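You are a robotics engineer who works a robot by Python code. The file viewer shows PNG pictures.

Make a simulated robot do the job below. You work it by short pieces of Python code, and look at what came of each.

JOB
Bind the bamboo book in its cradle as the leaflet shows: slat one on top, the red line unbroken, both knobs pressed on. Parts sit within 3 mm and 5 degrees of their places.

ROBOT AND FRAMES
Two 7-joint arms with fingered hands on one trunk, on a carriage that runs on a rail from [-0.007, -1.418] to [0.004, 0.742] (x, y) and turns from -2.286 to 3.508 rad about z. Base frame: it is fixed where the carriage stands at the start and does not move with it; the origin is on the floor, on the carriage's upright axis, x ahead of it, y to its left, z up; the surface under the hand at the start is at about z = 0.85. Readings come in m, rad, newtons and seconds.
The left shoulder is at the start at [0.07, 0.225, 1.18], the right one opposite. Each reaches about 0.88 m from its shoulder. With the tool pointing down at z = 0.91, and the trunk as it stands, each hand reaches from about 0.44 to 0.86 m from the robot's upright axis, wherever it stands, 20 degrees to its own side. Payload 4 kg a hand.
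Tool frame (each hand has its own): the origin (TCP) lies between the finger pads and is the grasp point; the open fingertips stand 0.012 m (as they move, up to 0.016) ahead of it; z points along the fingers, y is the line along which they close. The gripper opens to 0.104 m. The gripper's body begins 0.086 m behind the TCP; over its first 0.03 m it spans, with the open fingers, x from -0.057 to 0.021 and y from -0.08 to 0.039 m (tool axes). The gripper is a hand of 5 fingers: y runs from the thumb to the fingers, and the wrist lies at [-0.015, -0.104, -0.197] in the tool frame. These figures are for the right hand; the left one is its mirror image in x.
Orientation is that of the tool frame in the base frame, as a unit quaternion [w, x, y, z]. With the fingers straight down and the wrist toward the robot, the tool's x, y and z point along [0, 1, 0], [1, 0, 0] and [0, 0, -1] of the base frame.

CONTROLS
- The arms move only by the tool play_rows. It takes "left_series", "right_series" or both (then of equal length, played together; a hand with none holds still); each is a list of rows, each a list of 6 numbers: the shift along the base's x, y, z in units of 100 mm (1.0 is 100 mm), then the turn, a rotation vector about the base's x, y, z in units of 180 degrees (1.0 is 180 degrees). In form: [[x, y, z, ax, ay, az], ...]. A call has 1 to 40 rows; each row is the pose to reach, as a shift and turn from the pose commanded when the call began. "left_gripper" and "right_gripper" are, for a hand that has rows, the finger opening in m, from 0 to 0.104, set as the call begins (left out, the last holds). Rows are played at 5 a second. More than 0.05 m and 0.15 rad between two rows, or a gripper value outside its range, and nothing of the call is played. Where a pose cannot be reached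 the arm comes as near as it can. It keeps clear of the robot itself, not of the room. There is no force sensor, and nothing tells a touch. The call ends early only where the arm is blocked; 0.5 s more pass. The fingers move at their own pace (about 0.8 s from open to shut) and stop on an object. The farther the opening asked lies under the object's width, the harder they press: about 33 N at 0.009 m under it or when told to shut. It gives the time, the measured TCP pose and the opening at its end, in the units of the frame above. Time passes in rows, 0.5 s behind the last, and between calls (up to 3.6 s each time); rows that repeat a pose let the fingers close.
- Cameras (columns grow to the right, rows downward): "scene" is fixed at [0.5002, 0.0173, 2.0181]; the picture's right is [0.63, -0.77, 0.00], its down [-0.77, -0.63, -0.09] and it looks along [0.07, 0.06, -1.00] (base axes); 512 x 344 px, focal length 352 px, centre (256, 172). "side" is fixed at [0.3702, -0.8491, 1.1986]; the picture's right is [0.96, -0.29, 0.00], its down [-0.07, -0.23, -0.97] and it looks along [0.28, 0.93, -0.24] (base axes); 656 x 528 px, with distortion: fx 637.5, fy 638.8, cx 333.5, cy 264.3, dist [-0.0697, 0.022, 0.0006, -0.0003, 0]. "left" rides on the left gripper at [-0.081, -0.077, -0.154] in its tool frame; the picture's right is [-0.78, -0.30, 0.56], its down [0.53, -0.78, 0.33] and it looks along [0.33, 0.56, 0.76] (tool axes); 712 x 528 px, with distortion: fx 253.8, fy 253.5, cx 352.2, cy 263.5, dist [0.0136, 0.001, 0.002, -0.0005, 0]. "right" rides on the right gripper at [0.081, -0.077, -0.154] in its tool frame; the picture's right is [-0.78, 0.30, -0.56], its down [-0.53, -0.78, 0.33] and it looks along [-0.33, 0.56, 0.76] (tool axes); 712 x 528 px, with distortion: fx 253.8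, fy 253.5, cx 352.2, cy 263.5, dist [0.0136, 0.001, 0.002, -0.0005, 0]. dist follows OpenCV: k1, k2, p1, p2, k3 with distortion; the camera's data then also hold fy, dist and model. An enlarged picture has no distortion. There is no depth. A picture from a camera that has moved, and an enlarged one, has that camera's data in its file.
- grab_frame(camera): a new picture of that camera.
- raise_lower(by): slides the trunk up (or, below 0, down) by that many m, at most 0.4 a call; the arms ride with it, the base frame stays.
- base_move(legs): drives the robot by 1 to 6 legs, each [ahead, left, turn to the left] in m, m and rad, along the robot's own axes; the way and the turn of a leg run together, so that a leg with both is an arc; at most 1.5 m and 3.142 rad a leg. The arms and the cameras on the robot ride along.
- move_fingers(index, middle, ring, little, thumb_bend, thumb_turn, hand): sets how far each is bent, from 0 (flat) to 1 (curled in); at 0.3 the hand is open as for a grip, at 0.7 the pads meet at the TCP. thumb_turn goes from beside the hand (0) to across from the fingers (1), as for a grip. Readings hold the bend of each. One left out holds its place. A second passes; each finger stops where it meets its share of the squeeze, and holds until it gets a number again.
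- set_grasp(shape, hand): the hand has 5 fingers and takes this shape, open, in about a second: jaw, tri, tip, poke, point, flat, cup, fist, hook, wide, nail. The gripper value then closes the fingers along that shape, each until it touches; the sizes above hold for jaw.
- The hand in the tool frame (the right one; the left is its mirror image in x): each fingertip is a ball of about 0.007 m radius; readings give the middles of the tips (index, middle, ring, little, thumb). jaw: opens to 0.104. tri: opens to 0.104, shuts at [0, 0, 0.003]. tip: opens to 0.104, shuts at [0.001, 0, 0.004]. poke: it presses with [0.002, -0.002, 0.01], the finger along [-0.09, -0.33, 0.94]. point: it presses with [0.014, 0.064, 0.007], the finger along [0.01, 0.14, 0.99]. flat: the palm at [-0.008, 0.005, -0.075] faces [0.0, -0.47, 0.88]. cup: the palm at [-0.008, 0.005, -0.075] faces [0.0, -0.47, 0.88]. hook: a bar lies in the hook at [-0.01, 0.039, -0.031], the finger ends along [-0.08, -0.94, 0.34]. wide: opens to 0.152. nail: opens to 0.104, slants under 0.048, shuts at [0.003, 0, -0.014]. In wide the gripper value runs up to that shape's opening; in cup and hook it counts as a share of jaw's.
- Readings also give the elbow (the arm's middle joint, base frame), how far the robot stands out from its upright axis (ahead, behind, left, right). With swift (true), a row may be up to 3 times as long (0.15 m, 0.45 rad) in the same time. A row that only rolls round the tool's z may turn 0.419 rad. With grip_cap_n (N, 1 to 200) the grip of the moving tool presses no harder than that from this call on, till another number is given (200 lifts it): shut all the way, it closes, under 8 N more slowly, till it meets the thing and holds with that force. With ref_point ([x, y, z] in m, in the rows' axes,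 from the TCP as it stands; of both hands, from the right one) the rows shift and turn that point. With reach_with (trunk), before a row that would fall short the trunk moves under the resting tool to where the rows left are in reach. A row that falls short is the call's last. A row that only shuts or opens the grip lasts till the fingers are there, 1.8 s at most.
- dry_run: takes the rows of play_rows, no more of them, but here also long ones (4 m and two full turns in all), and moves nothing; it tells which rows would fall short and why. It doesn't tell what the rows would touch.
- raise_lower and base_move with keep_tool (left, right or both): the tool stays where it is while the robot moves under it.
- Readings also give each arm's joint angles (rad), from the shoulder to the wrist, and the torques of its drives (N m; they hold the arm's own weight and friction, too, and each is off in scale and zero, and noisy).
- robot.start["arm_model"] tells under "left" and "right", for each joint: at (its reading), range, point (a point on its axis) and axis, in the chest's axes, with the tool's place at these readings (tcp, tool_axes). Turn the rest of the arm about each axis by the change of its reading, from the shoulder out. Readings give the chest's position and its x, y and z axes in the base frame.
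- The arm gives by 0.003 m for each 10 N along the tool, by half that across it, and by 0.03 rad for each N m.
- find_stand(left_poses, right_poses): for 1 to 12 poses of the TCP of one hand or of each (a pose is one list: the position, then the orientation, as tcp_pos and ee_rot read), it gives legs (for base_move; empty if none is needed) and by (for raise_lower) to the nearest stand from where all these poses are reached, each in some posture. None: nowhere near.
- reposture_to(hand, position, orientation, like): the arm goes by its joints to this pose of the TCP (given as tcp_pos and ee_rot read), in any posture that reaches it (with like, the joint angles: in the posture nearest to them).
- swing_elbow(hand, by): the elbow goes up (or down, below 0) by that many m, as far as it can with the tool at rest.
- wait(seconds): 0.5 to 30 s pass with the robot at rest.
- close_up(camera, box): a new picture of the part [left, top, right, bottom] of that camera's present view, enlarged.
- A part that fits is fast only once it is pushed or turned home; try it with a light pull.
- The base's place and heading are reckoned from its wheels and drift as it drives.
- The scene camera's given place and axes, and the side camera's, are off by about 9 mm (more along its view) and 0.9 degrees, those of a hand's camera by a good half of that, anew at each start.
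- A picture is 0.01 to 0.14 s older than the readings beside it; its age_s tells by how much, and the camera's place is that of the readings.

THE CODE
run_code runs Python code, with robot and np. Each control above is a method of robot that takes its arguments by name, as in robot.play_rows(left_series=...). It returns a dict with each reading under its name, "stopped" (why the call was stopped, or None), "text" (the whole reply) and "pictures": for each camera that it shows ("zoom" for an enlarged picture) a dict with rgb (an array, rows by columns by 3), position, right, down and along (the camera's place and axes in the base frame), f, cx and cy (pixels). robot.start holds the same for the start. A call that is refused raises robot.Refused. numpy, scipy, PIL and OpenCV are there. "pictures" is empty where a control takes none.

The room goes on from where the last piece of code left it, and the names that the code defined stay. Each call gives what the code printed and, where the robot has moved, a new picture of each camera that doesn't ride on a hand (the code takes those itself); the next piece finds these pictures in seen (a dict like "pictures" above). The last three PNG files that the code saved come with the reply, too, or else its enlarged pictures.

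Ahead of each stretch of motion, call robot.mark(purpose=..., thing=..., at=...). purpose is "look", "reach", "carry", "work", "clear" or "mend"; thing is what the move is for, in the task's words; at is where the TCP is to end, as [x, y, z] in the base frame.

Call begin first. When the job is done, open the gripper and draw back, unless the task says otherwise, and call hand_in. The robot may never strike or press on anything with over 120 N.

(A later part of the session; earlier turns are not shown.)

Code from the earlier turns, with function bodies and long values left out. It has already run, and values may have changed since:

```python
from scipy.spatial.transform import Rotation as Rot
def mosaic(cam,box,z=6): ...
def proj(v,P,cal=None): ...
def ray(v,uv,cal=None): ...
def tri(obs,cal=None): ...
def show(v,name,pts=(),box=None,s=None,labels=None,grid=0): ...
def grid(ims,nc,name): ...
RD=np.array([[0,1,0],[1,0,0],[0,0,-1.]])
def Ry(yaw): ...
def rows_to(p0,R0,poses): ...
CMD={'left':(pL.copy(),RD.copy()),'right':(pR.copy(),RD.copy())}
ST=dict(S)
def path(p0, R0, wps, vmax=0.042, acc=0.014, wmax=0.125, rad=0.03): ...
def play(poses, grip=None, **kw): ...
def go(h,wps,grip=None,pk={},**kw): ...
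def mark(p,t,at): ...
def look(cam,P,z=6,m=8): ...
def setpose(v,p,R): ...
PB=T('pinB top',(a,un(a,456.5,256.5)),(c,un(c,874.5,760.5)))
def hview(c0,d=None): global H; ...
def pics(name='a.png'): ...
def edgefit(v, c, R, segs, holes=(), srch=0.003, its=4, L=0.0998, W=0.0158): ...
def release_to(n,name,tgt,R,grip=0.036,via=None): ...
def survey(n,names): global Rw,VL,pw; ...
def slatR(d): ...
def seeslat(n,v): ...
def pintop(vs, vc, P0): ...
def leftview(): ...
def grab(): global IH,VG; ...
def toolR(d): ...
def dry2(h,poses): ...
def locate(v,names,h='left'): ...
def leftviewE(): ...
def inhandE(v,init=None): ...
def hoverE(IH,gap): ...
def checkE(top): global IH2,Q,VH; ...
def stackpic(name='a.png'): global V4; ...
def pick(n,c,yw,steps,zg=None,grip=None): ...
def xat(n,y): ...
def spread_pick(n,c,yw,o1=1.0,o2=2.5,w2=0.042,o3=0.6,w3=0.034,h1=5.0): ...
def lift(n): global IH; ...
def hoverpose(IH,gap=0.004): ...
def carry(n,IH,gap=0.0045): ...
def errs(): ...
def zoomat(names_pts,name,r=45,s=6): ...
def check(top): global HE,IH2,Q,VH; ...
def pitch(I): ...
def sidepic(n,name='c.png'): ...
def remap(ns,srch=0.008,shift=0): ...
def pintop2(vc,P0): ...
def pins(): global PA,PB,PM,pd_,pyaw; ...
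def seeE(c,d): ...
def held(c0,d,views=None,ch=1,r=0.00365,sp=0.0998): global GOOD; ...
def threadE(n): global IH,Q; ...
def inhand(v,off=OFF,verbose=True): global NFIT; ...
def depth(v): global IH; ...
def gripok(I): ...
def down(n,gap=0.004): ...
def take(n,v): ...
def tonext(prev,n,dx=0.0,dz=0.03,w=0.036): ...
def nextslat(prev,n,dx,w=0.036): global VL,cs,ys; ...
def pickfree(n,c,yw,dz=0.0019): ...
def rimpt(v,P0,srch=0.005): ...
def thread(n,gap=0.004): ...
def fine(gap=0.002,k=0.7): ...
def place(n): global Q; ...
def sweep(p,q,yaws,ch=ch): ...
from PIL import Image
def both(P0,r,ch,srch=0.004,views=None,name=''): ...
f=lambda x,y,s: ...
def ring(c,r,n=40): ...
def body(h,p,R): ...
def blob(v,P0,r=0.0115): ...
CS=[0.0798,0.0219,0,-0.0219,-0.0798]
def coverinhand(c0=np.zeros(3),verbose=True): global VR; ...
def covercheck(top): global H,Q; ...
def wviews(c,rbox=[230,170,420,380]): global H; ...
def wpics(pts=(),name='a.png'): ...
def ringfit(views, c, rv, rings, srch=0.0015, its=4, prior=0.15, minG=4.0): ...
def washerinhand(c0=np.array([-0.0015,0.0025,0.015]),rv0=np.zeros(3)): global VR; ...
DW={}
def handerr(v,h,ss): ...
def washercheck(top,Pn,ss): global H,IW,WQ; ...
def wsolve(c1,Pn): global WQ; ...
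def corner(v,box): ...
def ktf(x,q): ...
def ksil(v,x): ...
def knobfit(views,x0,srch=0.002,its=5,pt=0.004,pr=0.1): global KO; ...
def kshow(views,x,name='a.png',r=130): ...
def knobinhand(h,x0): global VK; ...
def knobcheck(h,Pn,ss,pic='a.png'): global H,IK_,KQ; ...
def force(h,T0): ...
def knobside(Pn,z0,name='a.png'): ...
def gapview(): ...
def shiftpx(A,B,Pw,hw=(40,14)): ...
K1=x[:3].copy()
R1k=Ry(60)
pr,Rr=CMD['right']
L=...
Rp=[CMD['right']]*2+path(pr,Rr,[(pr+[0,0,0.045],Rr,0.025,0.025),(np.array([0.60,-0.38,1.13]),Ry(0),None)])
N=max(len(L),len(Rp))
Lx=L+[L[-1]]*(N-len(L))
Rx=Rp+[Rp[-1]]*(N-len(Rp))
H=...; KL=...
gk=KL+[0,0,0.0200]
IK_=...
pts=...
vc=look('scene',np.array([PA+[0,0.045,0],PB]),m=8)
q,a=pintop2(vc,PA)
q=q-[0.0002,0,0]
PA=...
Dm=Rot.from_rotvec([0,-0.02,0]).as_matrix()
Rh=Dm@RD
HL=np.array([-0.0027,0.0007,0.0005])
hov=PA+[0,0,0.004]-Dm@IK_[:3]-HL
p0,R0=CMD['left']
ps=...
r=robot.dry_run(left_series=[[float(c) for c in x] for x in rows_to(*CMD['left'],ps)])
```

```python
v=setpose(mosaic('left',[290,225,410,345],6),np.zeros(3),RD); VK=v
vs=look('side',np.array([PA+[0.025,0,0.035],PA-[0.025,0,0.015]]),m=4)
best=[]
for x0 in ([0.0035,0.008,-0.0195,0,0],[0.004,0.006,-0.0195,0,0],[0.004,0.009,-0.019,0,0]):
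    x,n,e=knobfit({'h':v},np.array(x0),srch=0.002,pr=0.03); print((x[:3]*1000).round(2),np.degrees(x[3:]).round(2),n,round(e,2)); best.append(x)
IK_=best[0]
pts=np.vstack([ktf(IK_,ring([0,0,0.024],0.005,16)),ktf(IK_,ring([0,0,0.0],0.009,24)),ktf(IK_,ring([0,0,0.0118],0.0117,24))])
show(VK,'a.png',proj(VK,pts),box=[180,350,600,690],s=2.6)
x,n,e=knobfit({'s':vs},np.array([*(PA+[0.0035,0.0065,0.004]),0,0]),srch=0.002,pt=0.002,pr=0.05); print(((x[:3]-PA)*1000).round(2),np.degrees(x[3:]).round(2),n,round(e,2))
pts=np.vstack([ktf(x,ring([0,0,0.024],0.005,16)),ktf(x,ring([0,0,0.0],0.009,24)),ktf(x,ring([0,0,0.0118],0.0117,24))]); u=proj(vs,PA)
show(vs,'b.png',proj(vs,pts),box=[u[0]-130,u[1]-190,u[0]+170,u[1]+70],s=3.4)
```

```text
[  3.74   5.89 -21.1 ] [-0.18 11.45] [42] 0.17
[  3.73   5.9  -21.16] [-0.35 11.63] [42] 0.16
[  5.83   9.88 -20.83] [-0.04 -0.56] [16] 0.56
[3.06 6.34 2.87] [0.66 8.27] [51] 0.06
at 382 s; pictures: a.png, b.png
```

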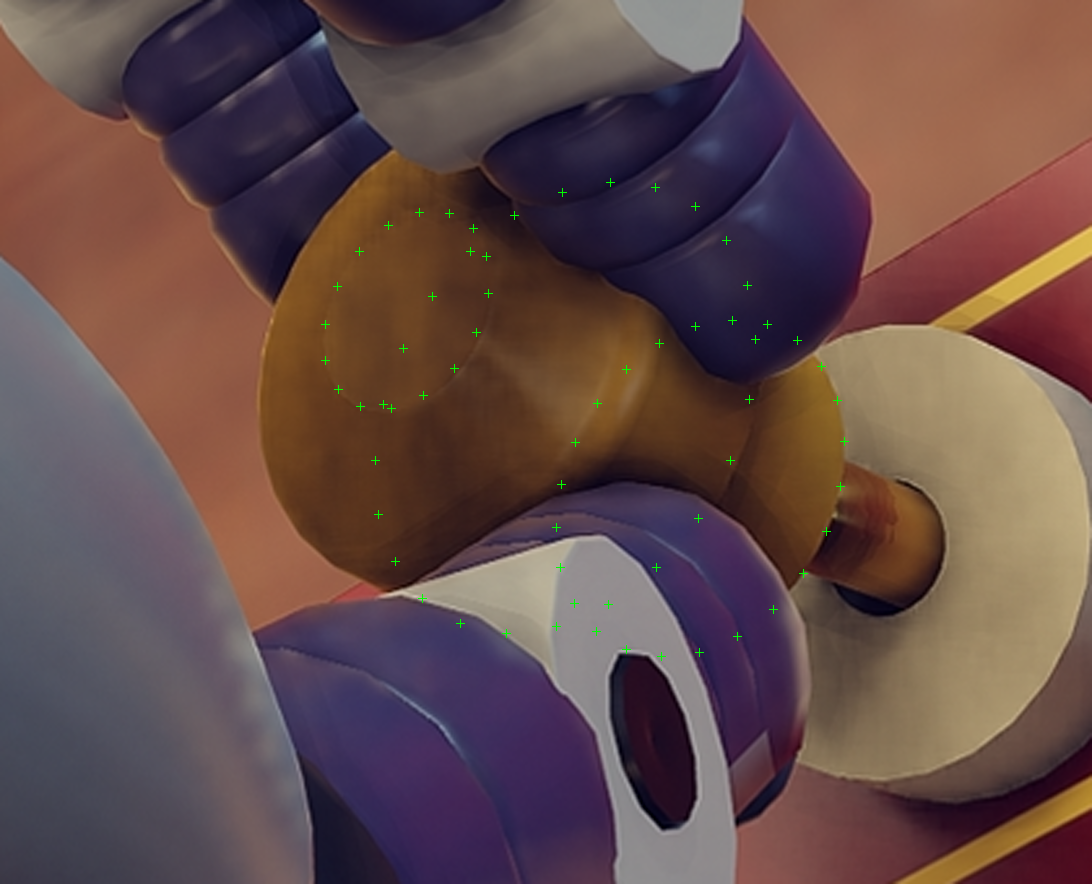

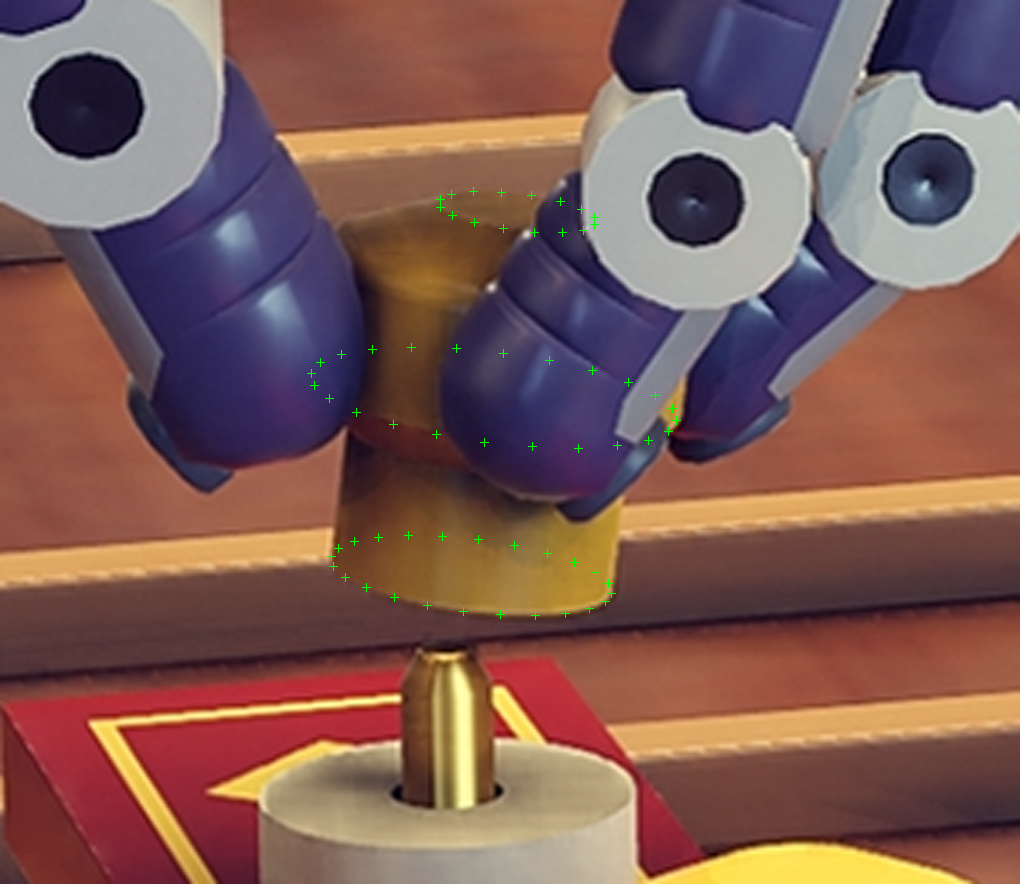

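```python
def knobcheck2(h,Pn,ss,xw,pic='a.png'):
    # xw: expected foot position and tilt in the world
    global H,IK_,KQ,KT,VK
    VK=setpose(mosaic(h,[290,225,410,345],6),np.zeros(3),RD)
    IK_,n,e=knobfit({'h':VK},IK_,srch=0.0015,pr=0.04,pt=0.002); print('in hand',(IK_[:3]*1000).round(2),np.degrees(IK_[3:]).round(2),n,round(e,2))
    H={'side':look('side',np.array([Pn+[0.03,0,0.04],Pn-[0.03,0,0.02]]),m=6),h:mosaic(h,[272,170,512,400],5)}
    p,R=handerr(H[h],h,ss); c1=p+R@RD.T@IK_[:3]; ax=R@RD.T@Rot.from_rotvec([IK_[3],IK_[4],0]).apply([0,0,1]); t1=np.array([-ax[1],ax[0]])
    x,n,e=knobfit({'side':H['side']},np.array(xw,float),srch=0.002,pt=0.002,pr=0.05)
    uv=proj(H['side'],x[:3]); o,d=ray(H['side'],uv); c2=o+d*(c1[1]-o[1])/d[1]
    print('by hand cam',((c1-Pn)*1000).round(2),np.degrees(t1).round(1),'side at that y',((c2-Pn)*1000).round(2),'side alone',((x[:3]-Pn)*1000).round(2),'tilt',np.degrees(x[3:]).round(1),n,round(e,2))
    KQ=tri([(H['side'],uv),(H[h],proj(H[h],c1))]); KT=x[3:]; print('both',((KQ-Pn)*1000).round(2))
    M=np.vstack([ring([0,0,0.024],0.005,12),ring([0,0,0.0],0.009,18)]); u=proj(H['side'],Pn)
    grid([show(H['side'],None,proj(H['side'],ktf(x,M)),box=[u[0]-130,u[1]-190,u[0]+170,u[1]+80],s=2.3),show(VK,None,proj(VK,ktf(IK_,M)),box=[200,350,600,690],s=1.7)],2,pic)
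    return KQ
IK_=np.array([0.0037,0.0059,-0.0211,0,0.19])
p0,R0=CMD['left']; foot=p0+R0@RD.T@IK_[:3]; D=Rot.from_rotvec([0,np.radians(-8.8),0]).as_matrix()
p1=foot+np.array([-0.0029,-0.0046,-0.0008])+D@(p0-foot); R1=D@R0
ps=[(foot+np.array([-0.0029,-0.0046,-0.0008])*t+Rot.from_rotvec([0,np.radians(-8.8)*t,0]).as_matrix()@(p0-foot),Rot.from_rotvec([0,np.radians(-8.8)*t,0]).as_matrix()@R0) for t in (0.15,0.45,0.8,1.0)]
mark('mend','stand the second knob upright over the far pin after it rolled in the grip',p1)
play({'left':ps}); print(ST['left_fingertips'])
knobcheck2('left',PA,CS[1:4],[*(PA+[0,0,0.0024]),0,0]); TQ0=np.array(ST['left_joint torques'])
```

```text
left tcp [ 0.5227 -0.0713  0.9839] err mm [-0.8 -1.4 -0.7] deg [-0.24 -0.03 -0.1 ] w 0.006 elbow [0.4018, 0.2469, 1.2606] q [ 1.79  0.13 -1.87  1.88  0.88 -1.44  1.89] t 383.0
[[-0.0099, 0.0006, 0.0017], [0.0094, 0.0036, -0.0015], [0.0253, -0.0035, -0.0657], [0.0375, -0.0065, -0.0697], [-0.0007, -0.0042, -0.0016]]
in hand [  1.16   7.01 -21.03] [-0.07 10.79] [6] 0.26
pnp n 3 dpos mm [-2.62  0.31  1.21] deg [-0.04  0.01  0.09] res px [0.1 0.1 0. ]
by hand cam [-2.33  0.88  2.01] [-0.1  0.9] side at that y [-0.29  0.88  1.3 ] side alone [-0.48 -0.08  1.58] tilt [ 0.8 -0.4] [17] 0.4
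both [-0.66  1.76  0.67]
at 385 s; pictures: scene, side, a.png
```

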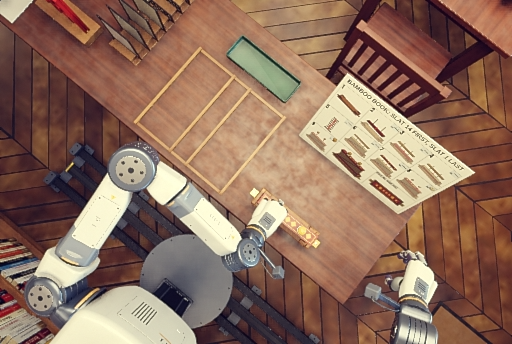

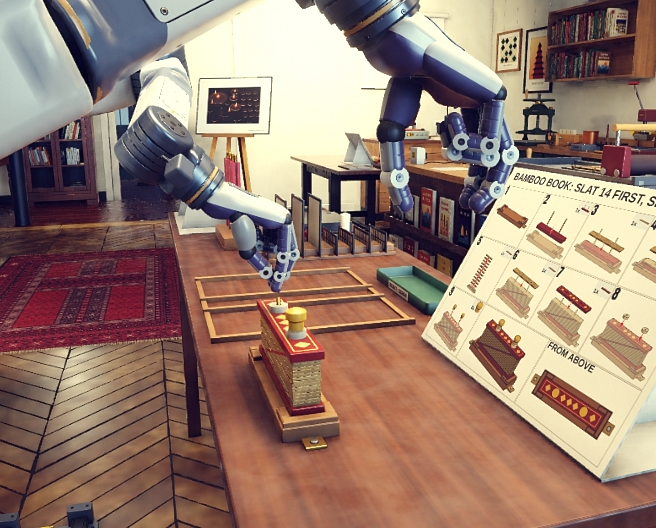

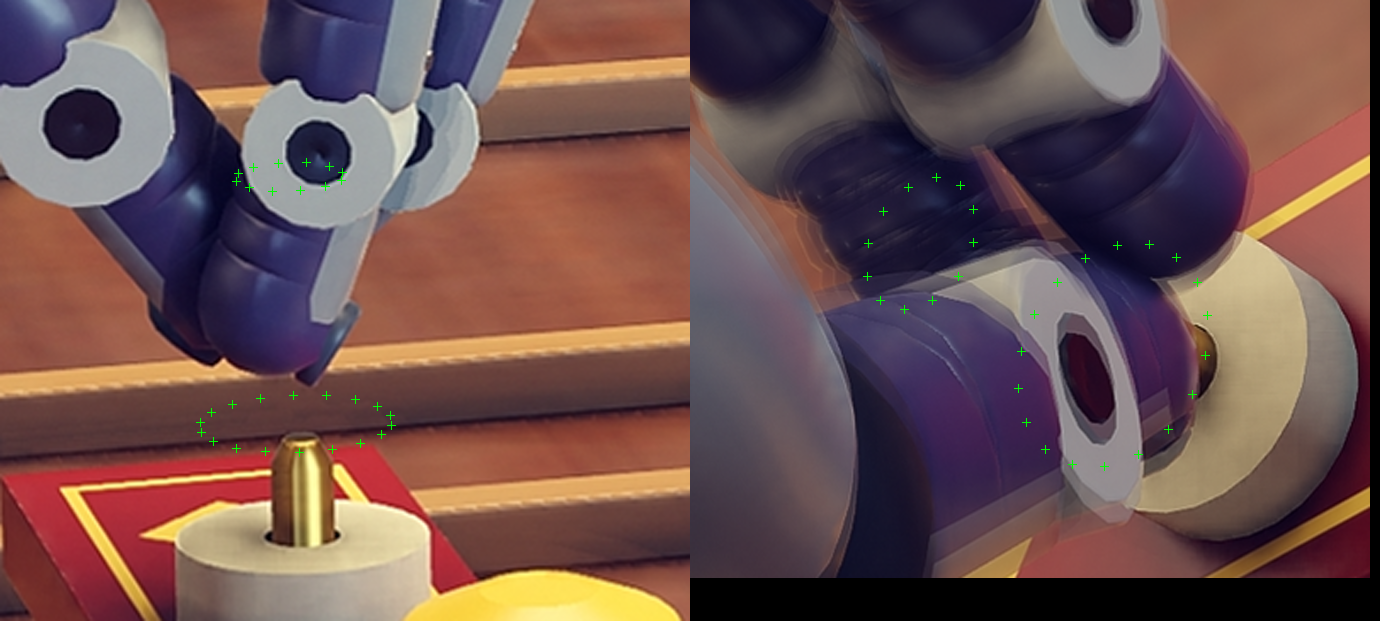

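```python
for cam,nm in (('left','a.png'),('right','b.png')):
    r=robot.grab_frame(camera=cam); Image.fromarray(r['pictures'][cam]['rgb']).resize((1246,924),Image.BICUBIC).save(nm)
vs=mosaic('scene',[0,0,512,344],2.5); show(vs,'c.png',s=1.1)
```

```text
at 385 s; pictures: a.png, b.png, c.png
```

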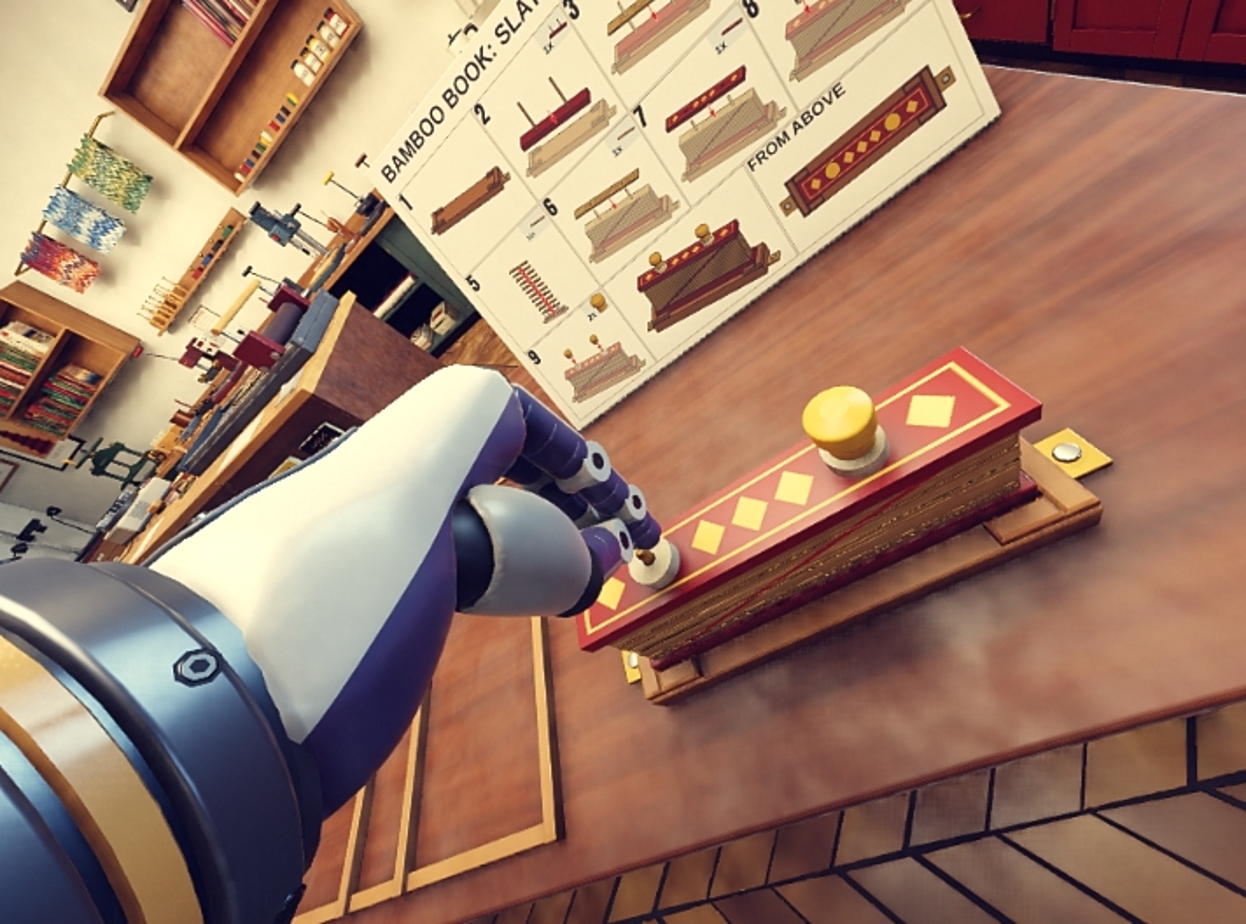

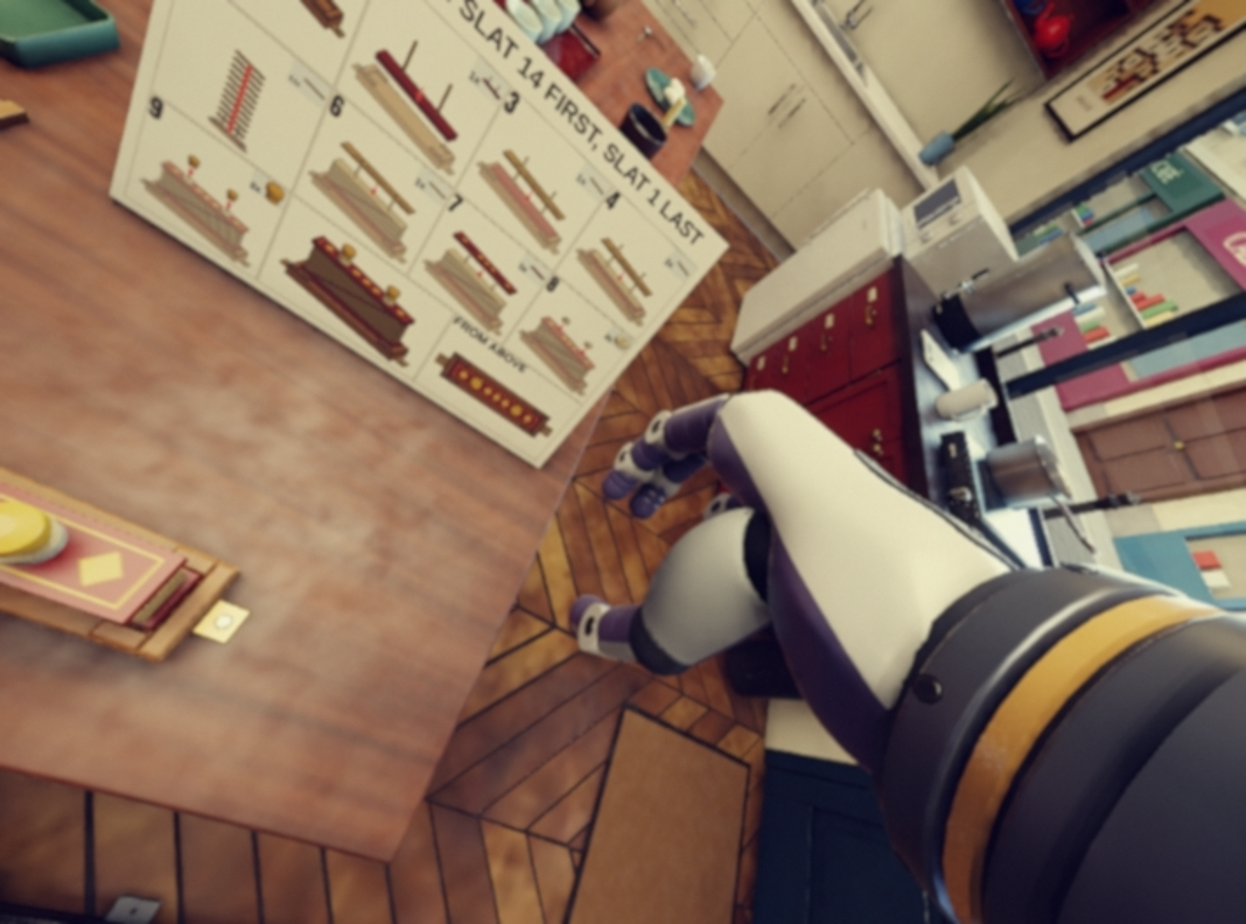

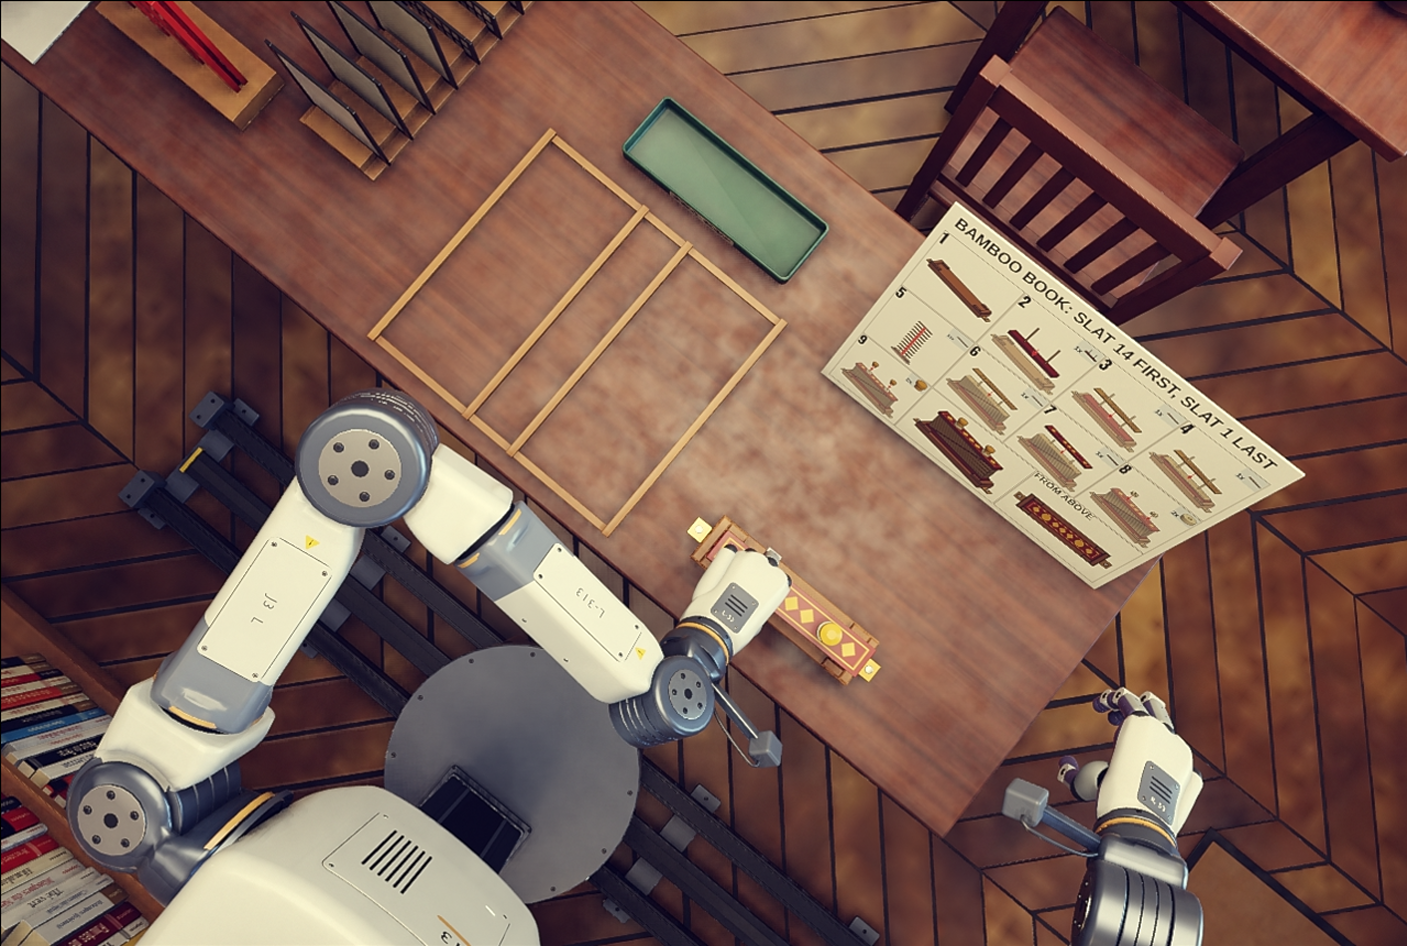

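```python
v1=mosaic('side',[0,190,330,528],4); show(v1,'a.png',s=0.95)
v2=mosaic('side',[160,170,460,350],5); show(v2,'b.png',s=0.9)
v3=mosaic('scene',[0,0,260,230],5); show(v3,'c.png',s=1.0)
```

```text
at 385 s; pictures: a.png, b.png, c.png
```

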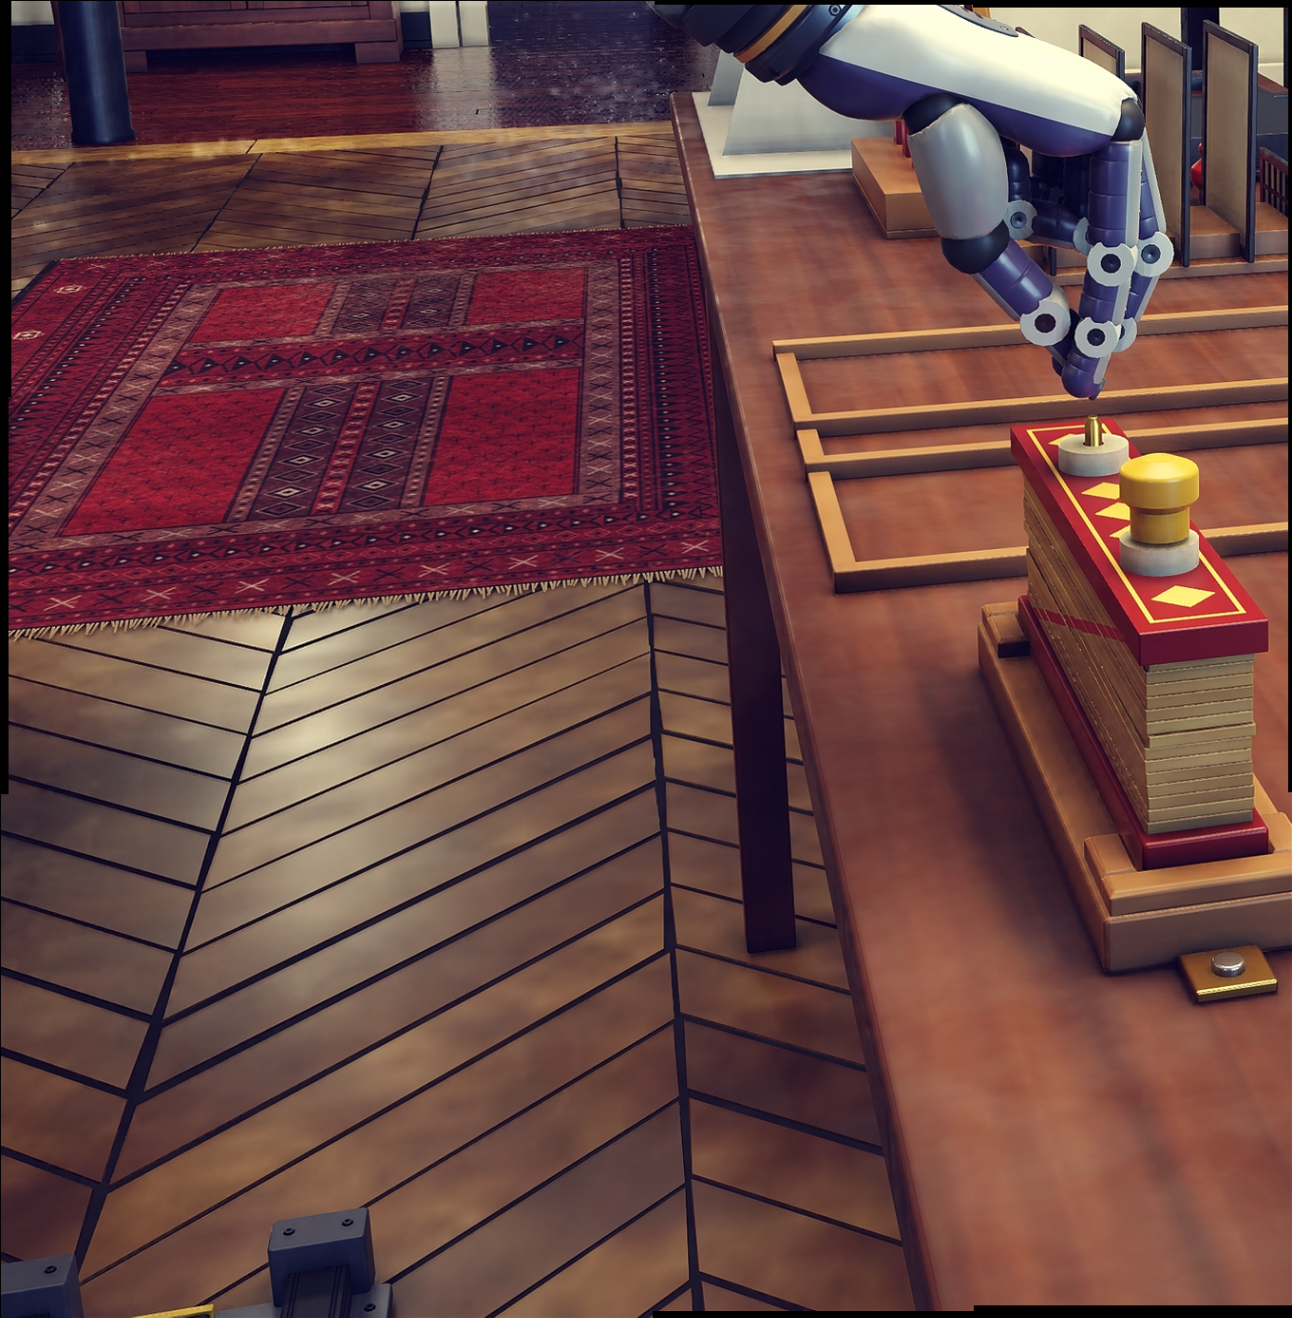

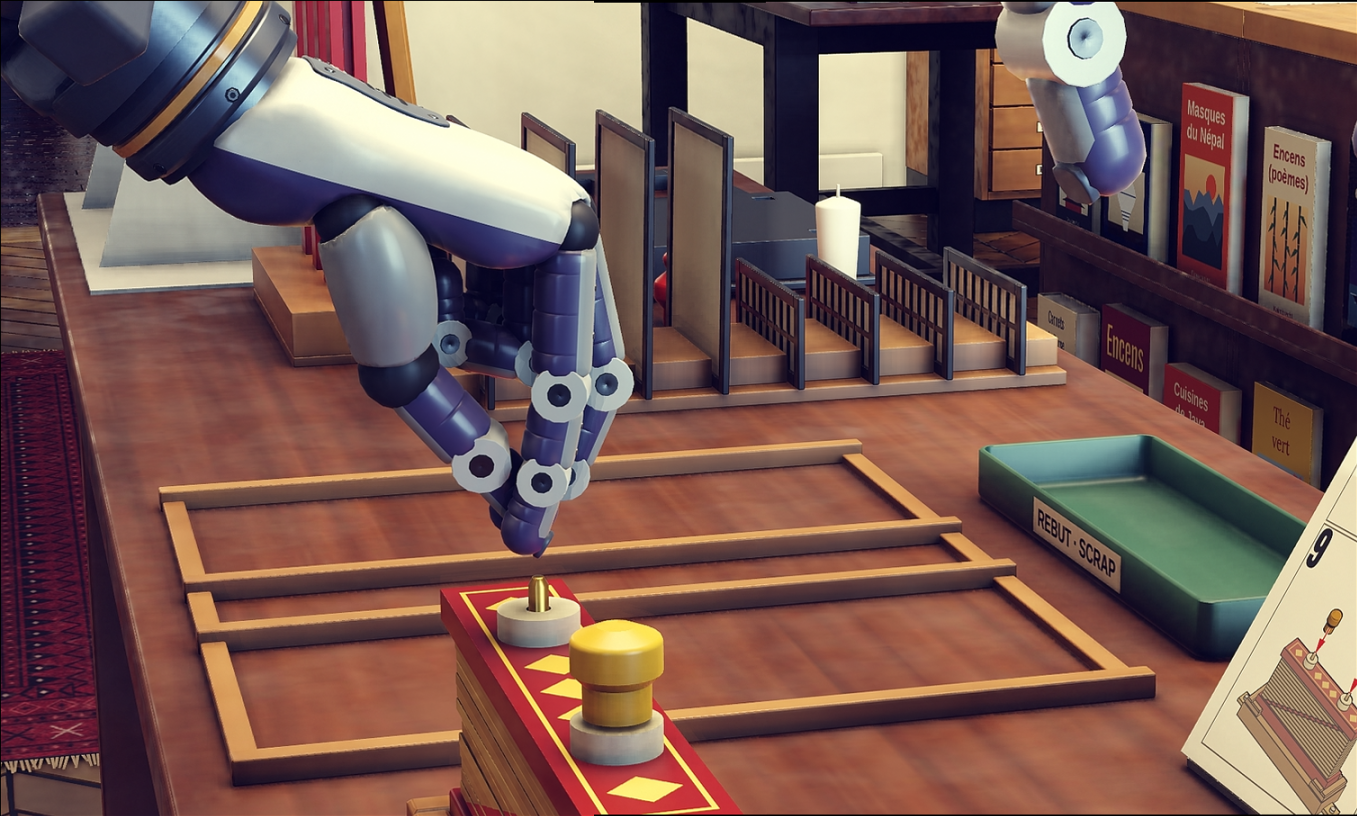

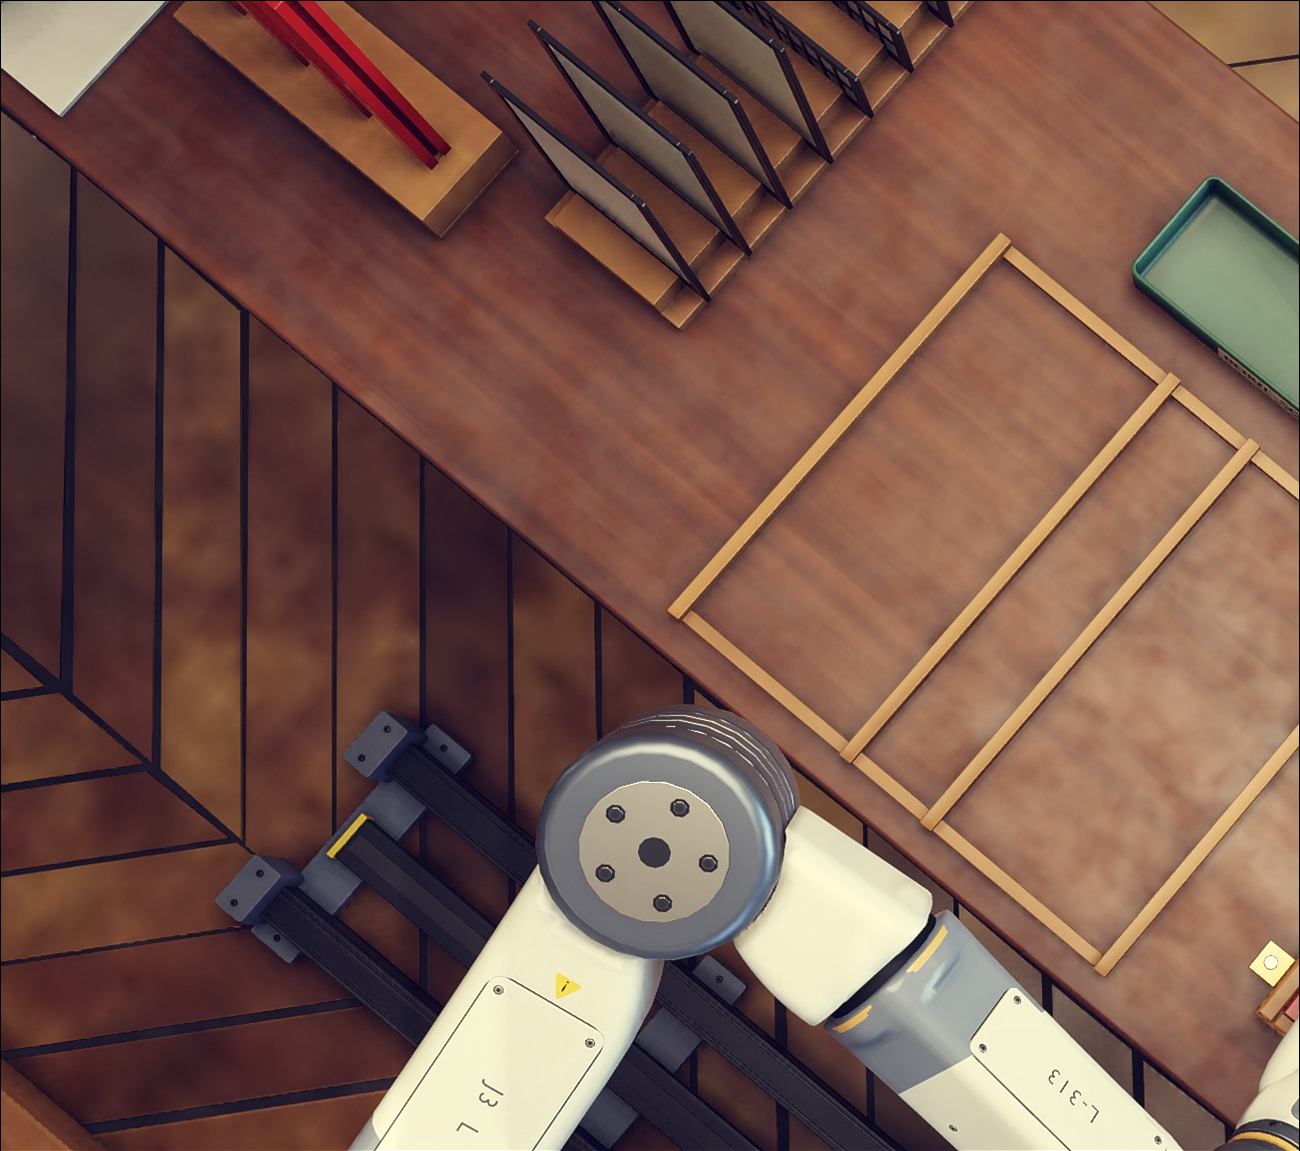

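```python
v1=mosaic('scene',[215,170,330,280],6); show(v1,'a.png',s=1.6)
v2=mosaic('left',[150,280,712,528],2.5); show(v2,'b.png',s=0.95)
v3=mosaic('scene',[100,170,400,344],4); show(v3,'c.png',s=1.1)
```

```text
at 385 s; pictures: a.png, b.png, c.png
```

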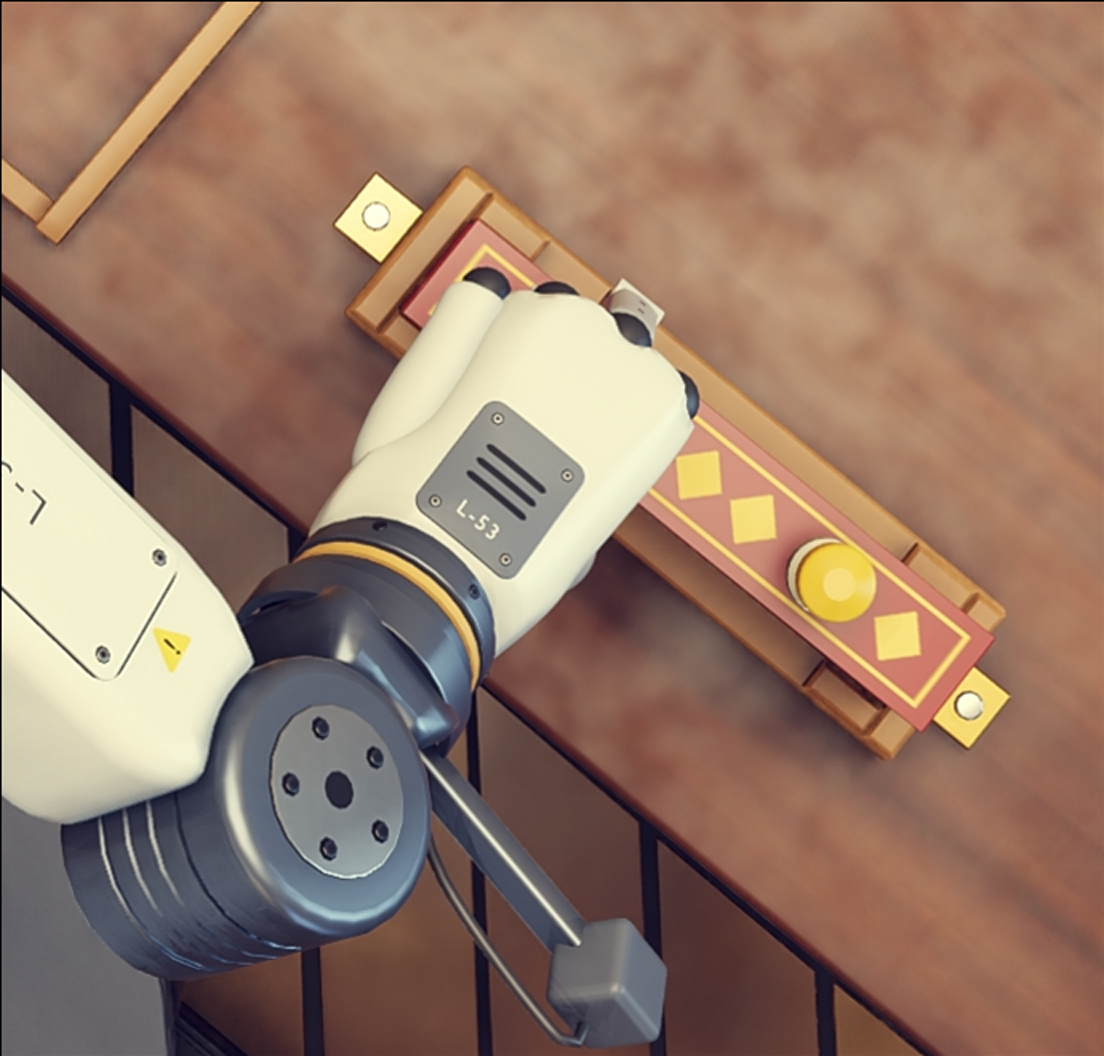

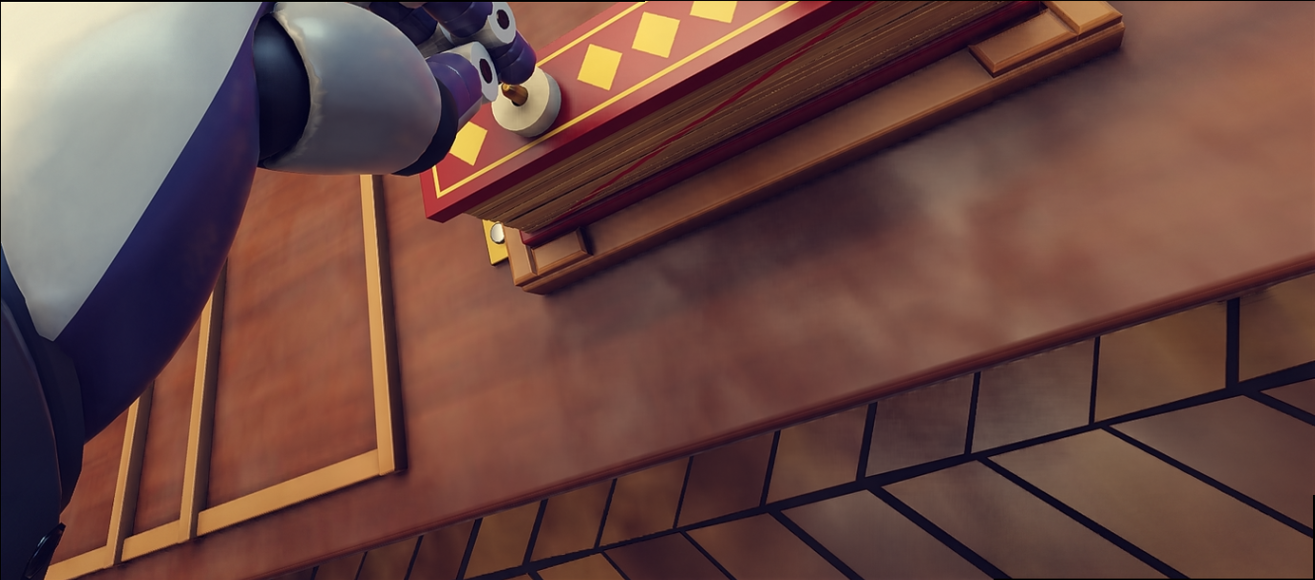

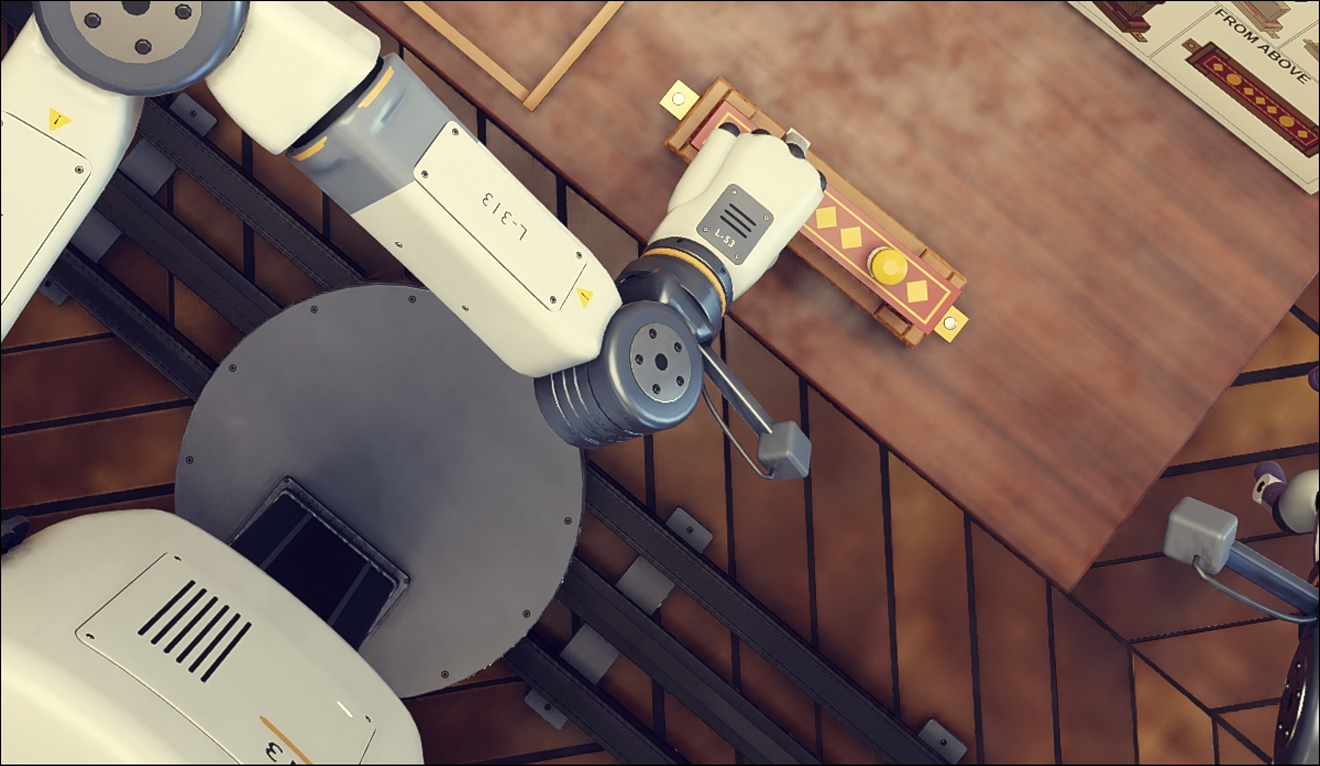

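```python
p0,R0=CMD['left']; tl=np.array([0.37,0.42,1.0]); Rt=Ry(10)
ps=path(p0,R0,[(p0+[-0.01,0.01,0.05],R0,0.025,0.03),(np.array([0.45,0.2,1.04]),Ry(0),None,0.08),(tl,Rt,None)])
r=robot.dry_run(left_series=[[float(c) for c in x] for x in rows_to(*CMD['left'],ps)]); print(r['text'][:200])
if 'every row is in reach' in r['text']:
    mark('mend','look for the second knob, which slipped from the fingers',tl)
    play({'left':ps},{'left':0.045})
    r=robot.grab_frame(camera='left'); Image.fromarray(r['pictures']['left']['rgb']).resize((1246,924),Image.BICUBIC).save('a.png')
    vs=mosaic('scene',[0,0,512,344],2.5); show(vs,'c.png',s=1.1)
```

```text
every row is in reach
left fingertips at the last pose, as now bent (base frame): [[0.371, 0.412, 0.997], [0.368, 0.43, 0.998], [0.36, 0.443, 1.065], [0.358, 0.455, 1.07], [0.373, 0.42, 1.001]]
left tcp [0.3692 0.4185 1.0001] err mm [-0.8 -1.5  0.1] deg [-0.24 -0.1  -0.02] w 0.0448 elbow [-0.0207, 0.548, 1.1354] q [ 2.02  1.94 -1.88  2.42  1.15 -1.25  0.7 ] t 389.1
at 389 s; pictures: scene, side, a.png, c.png
```

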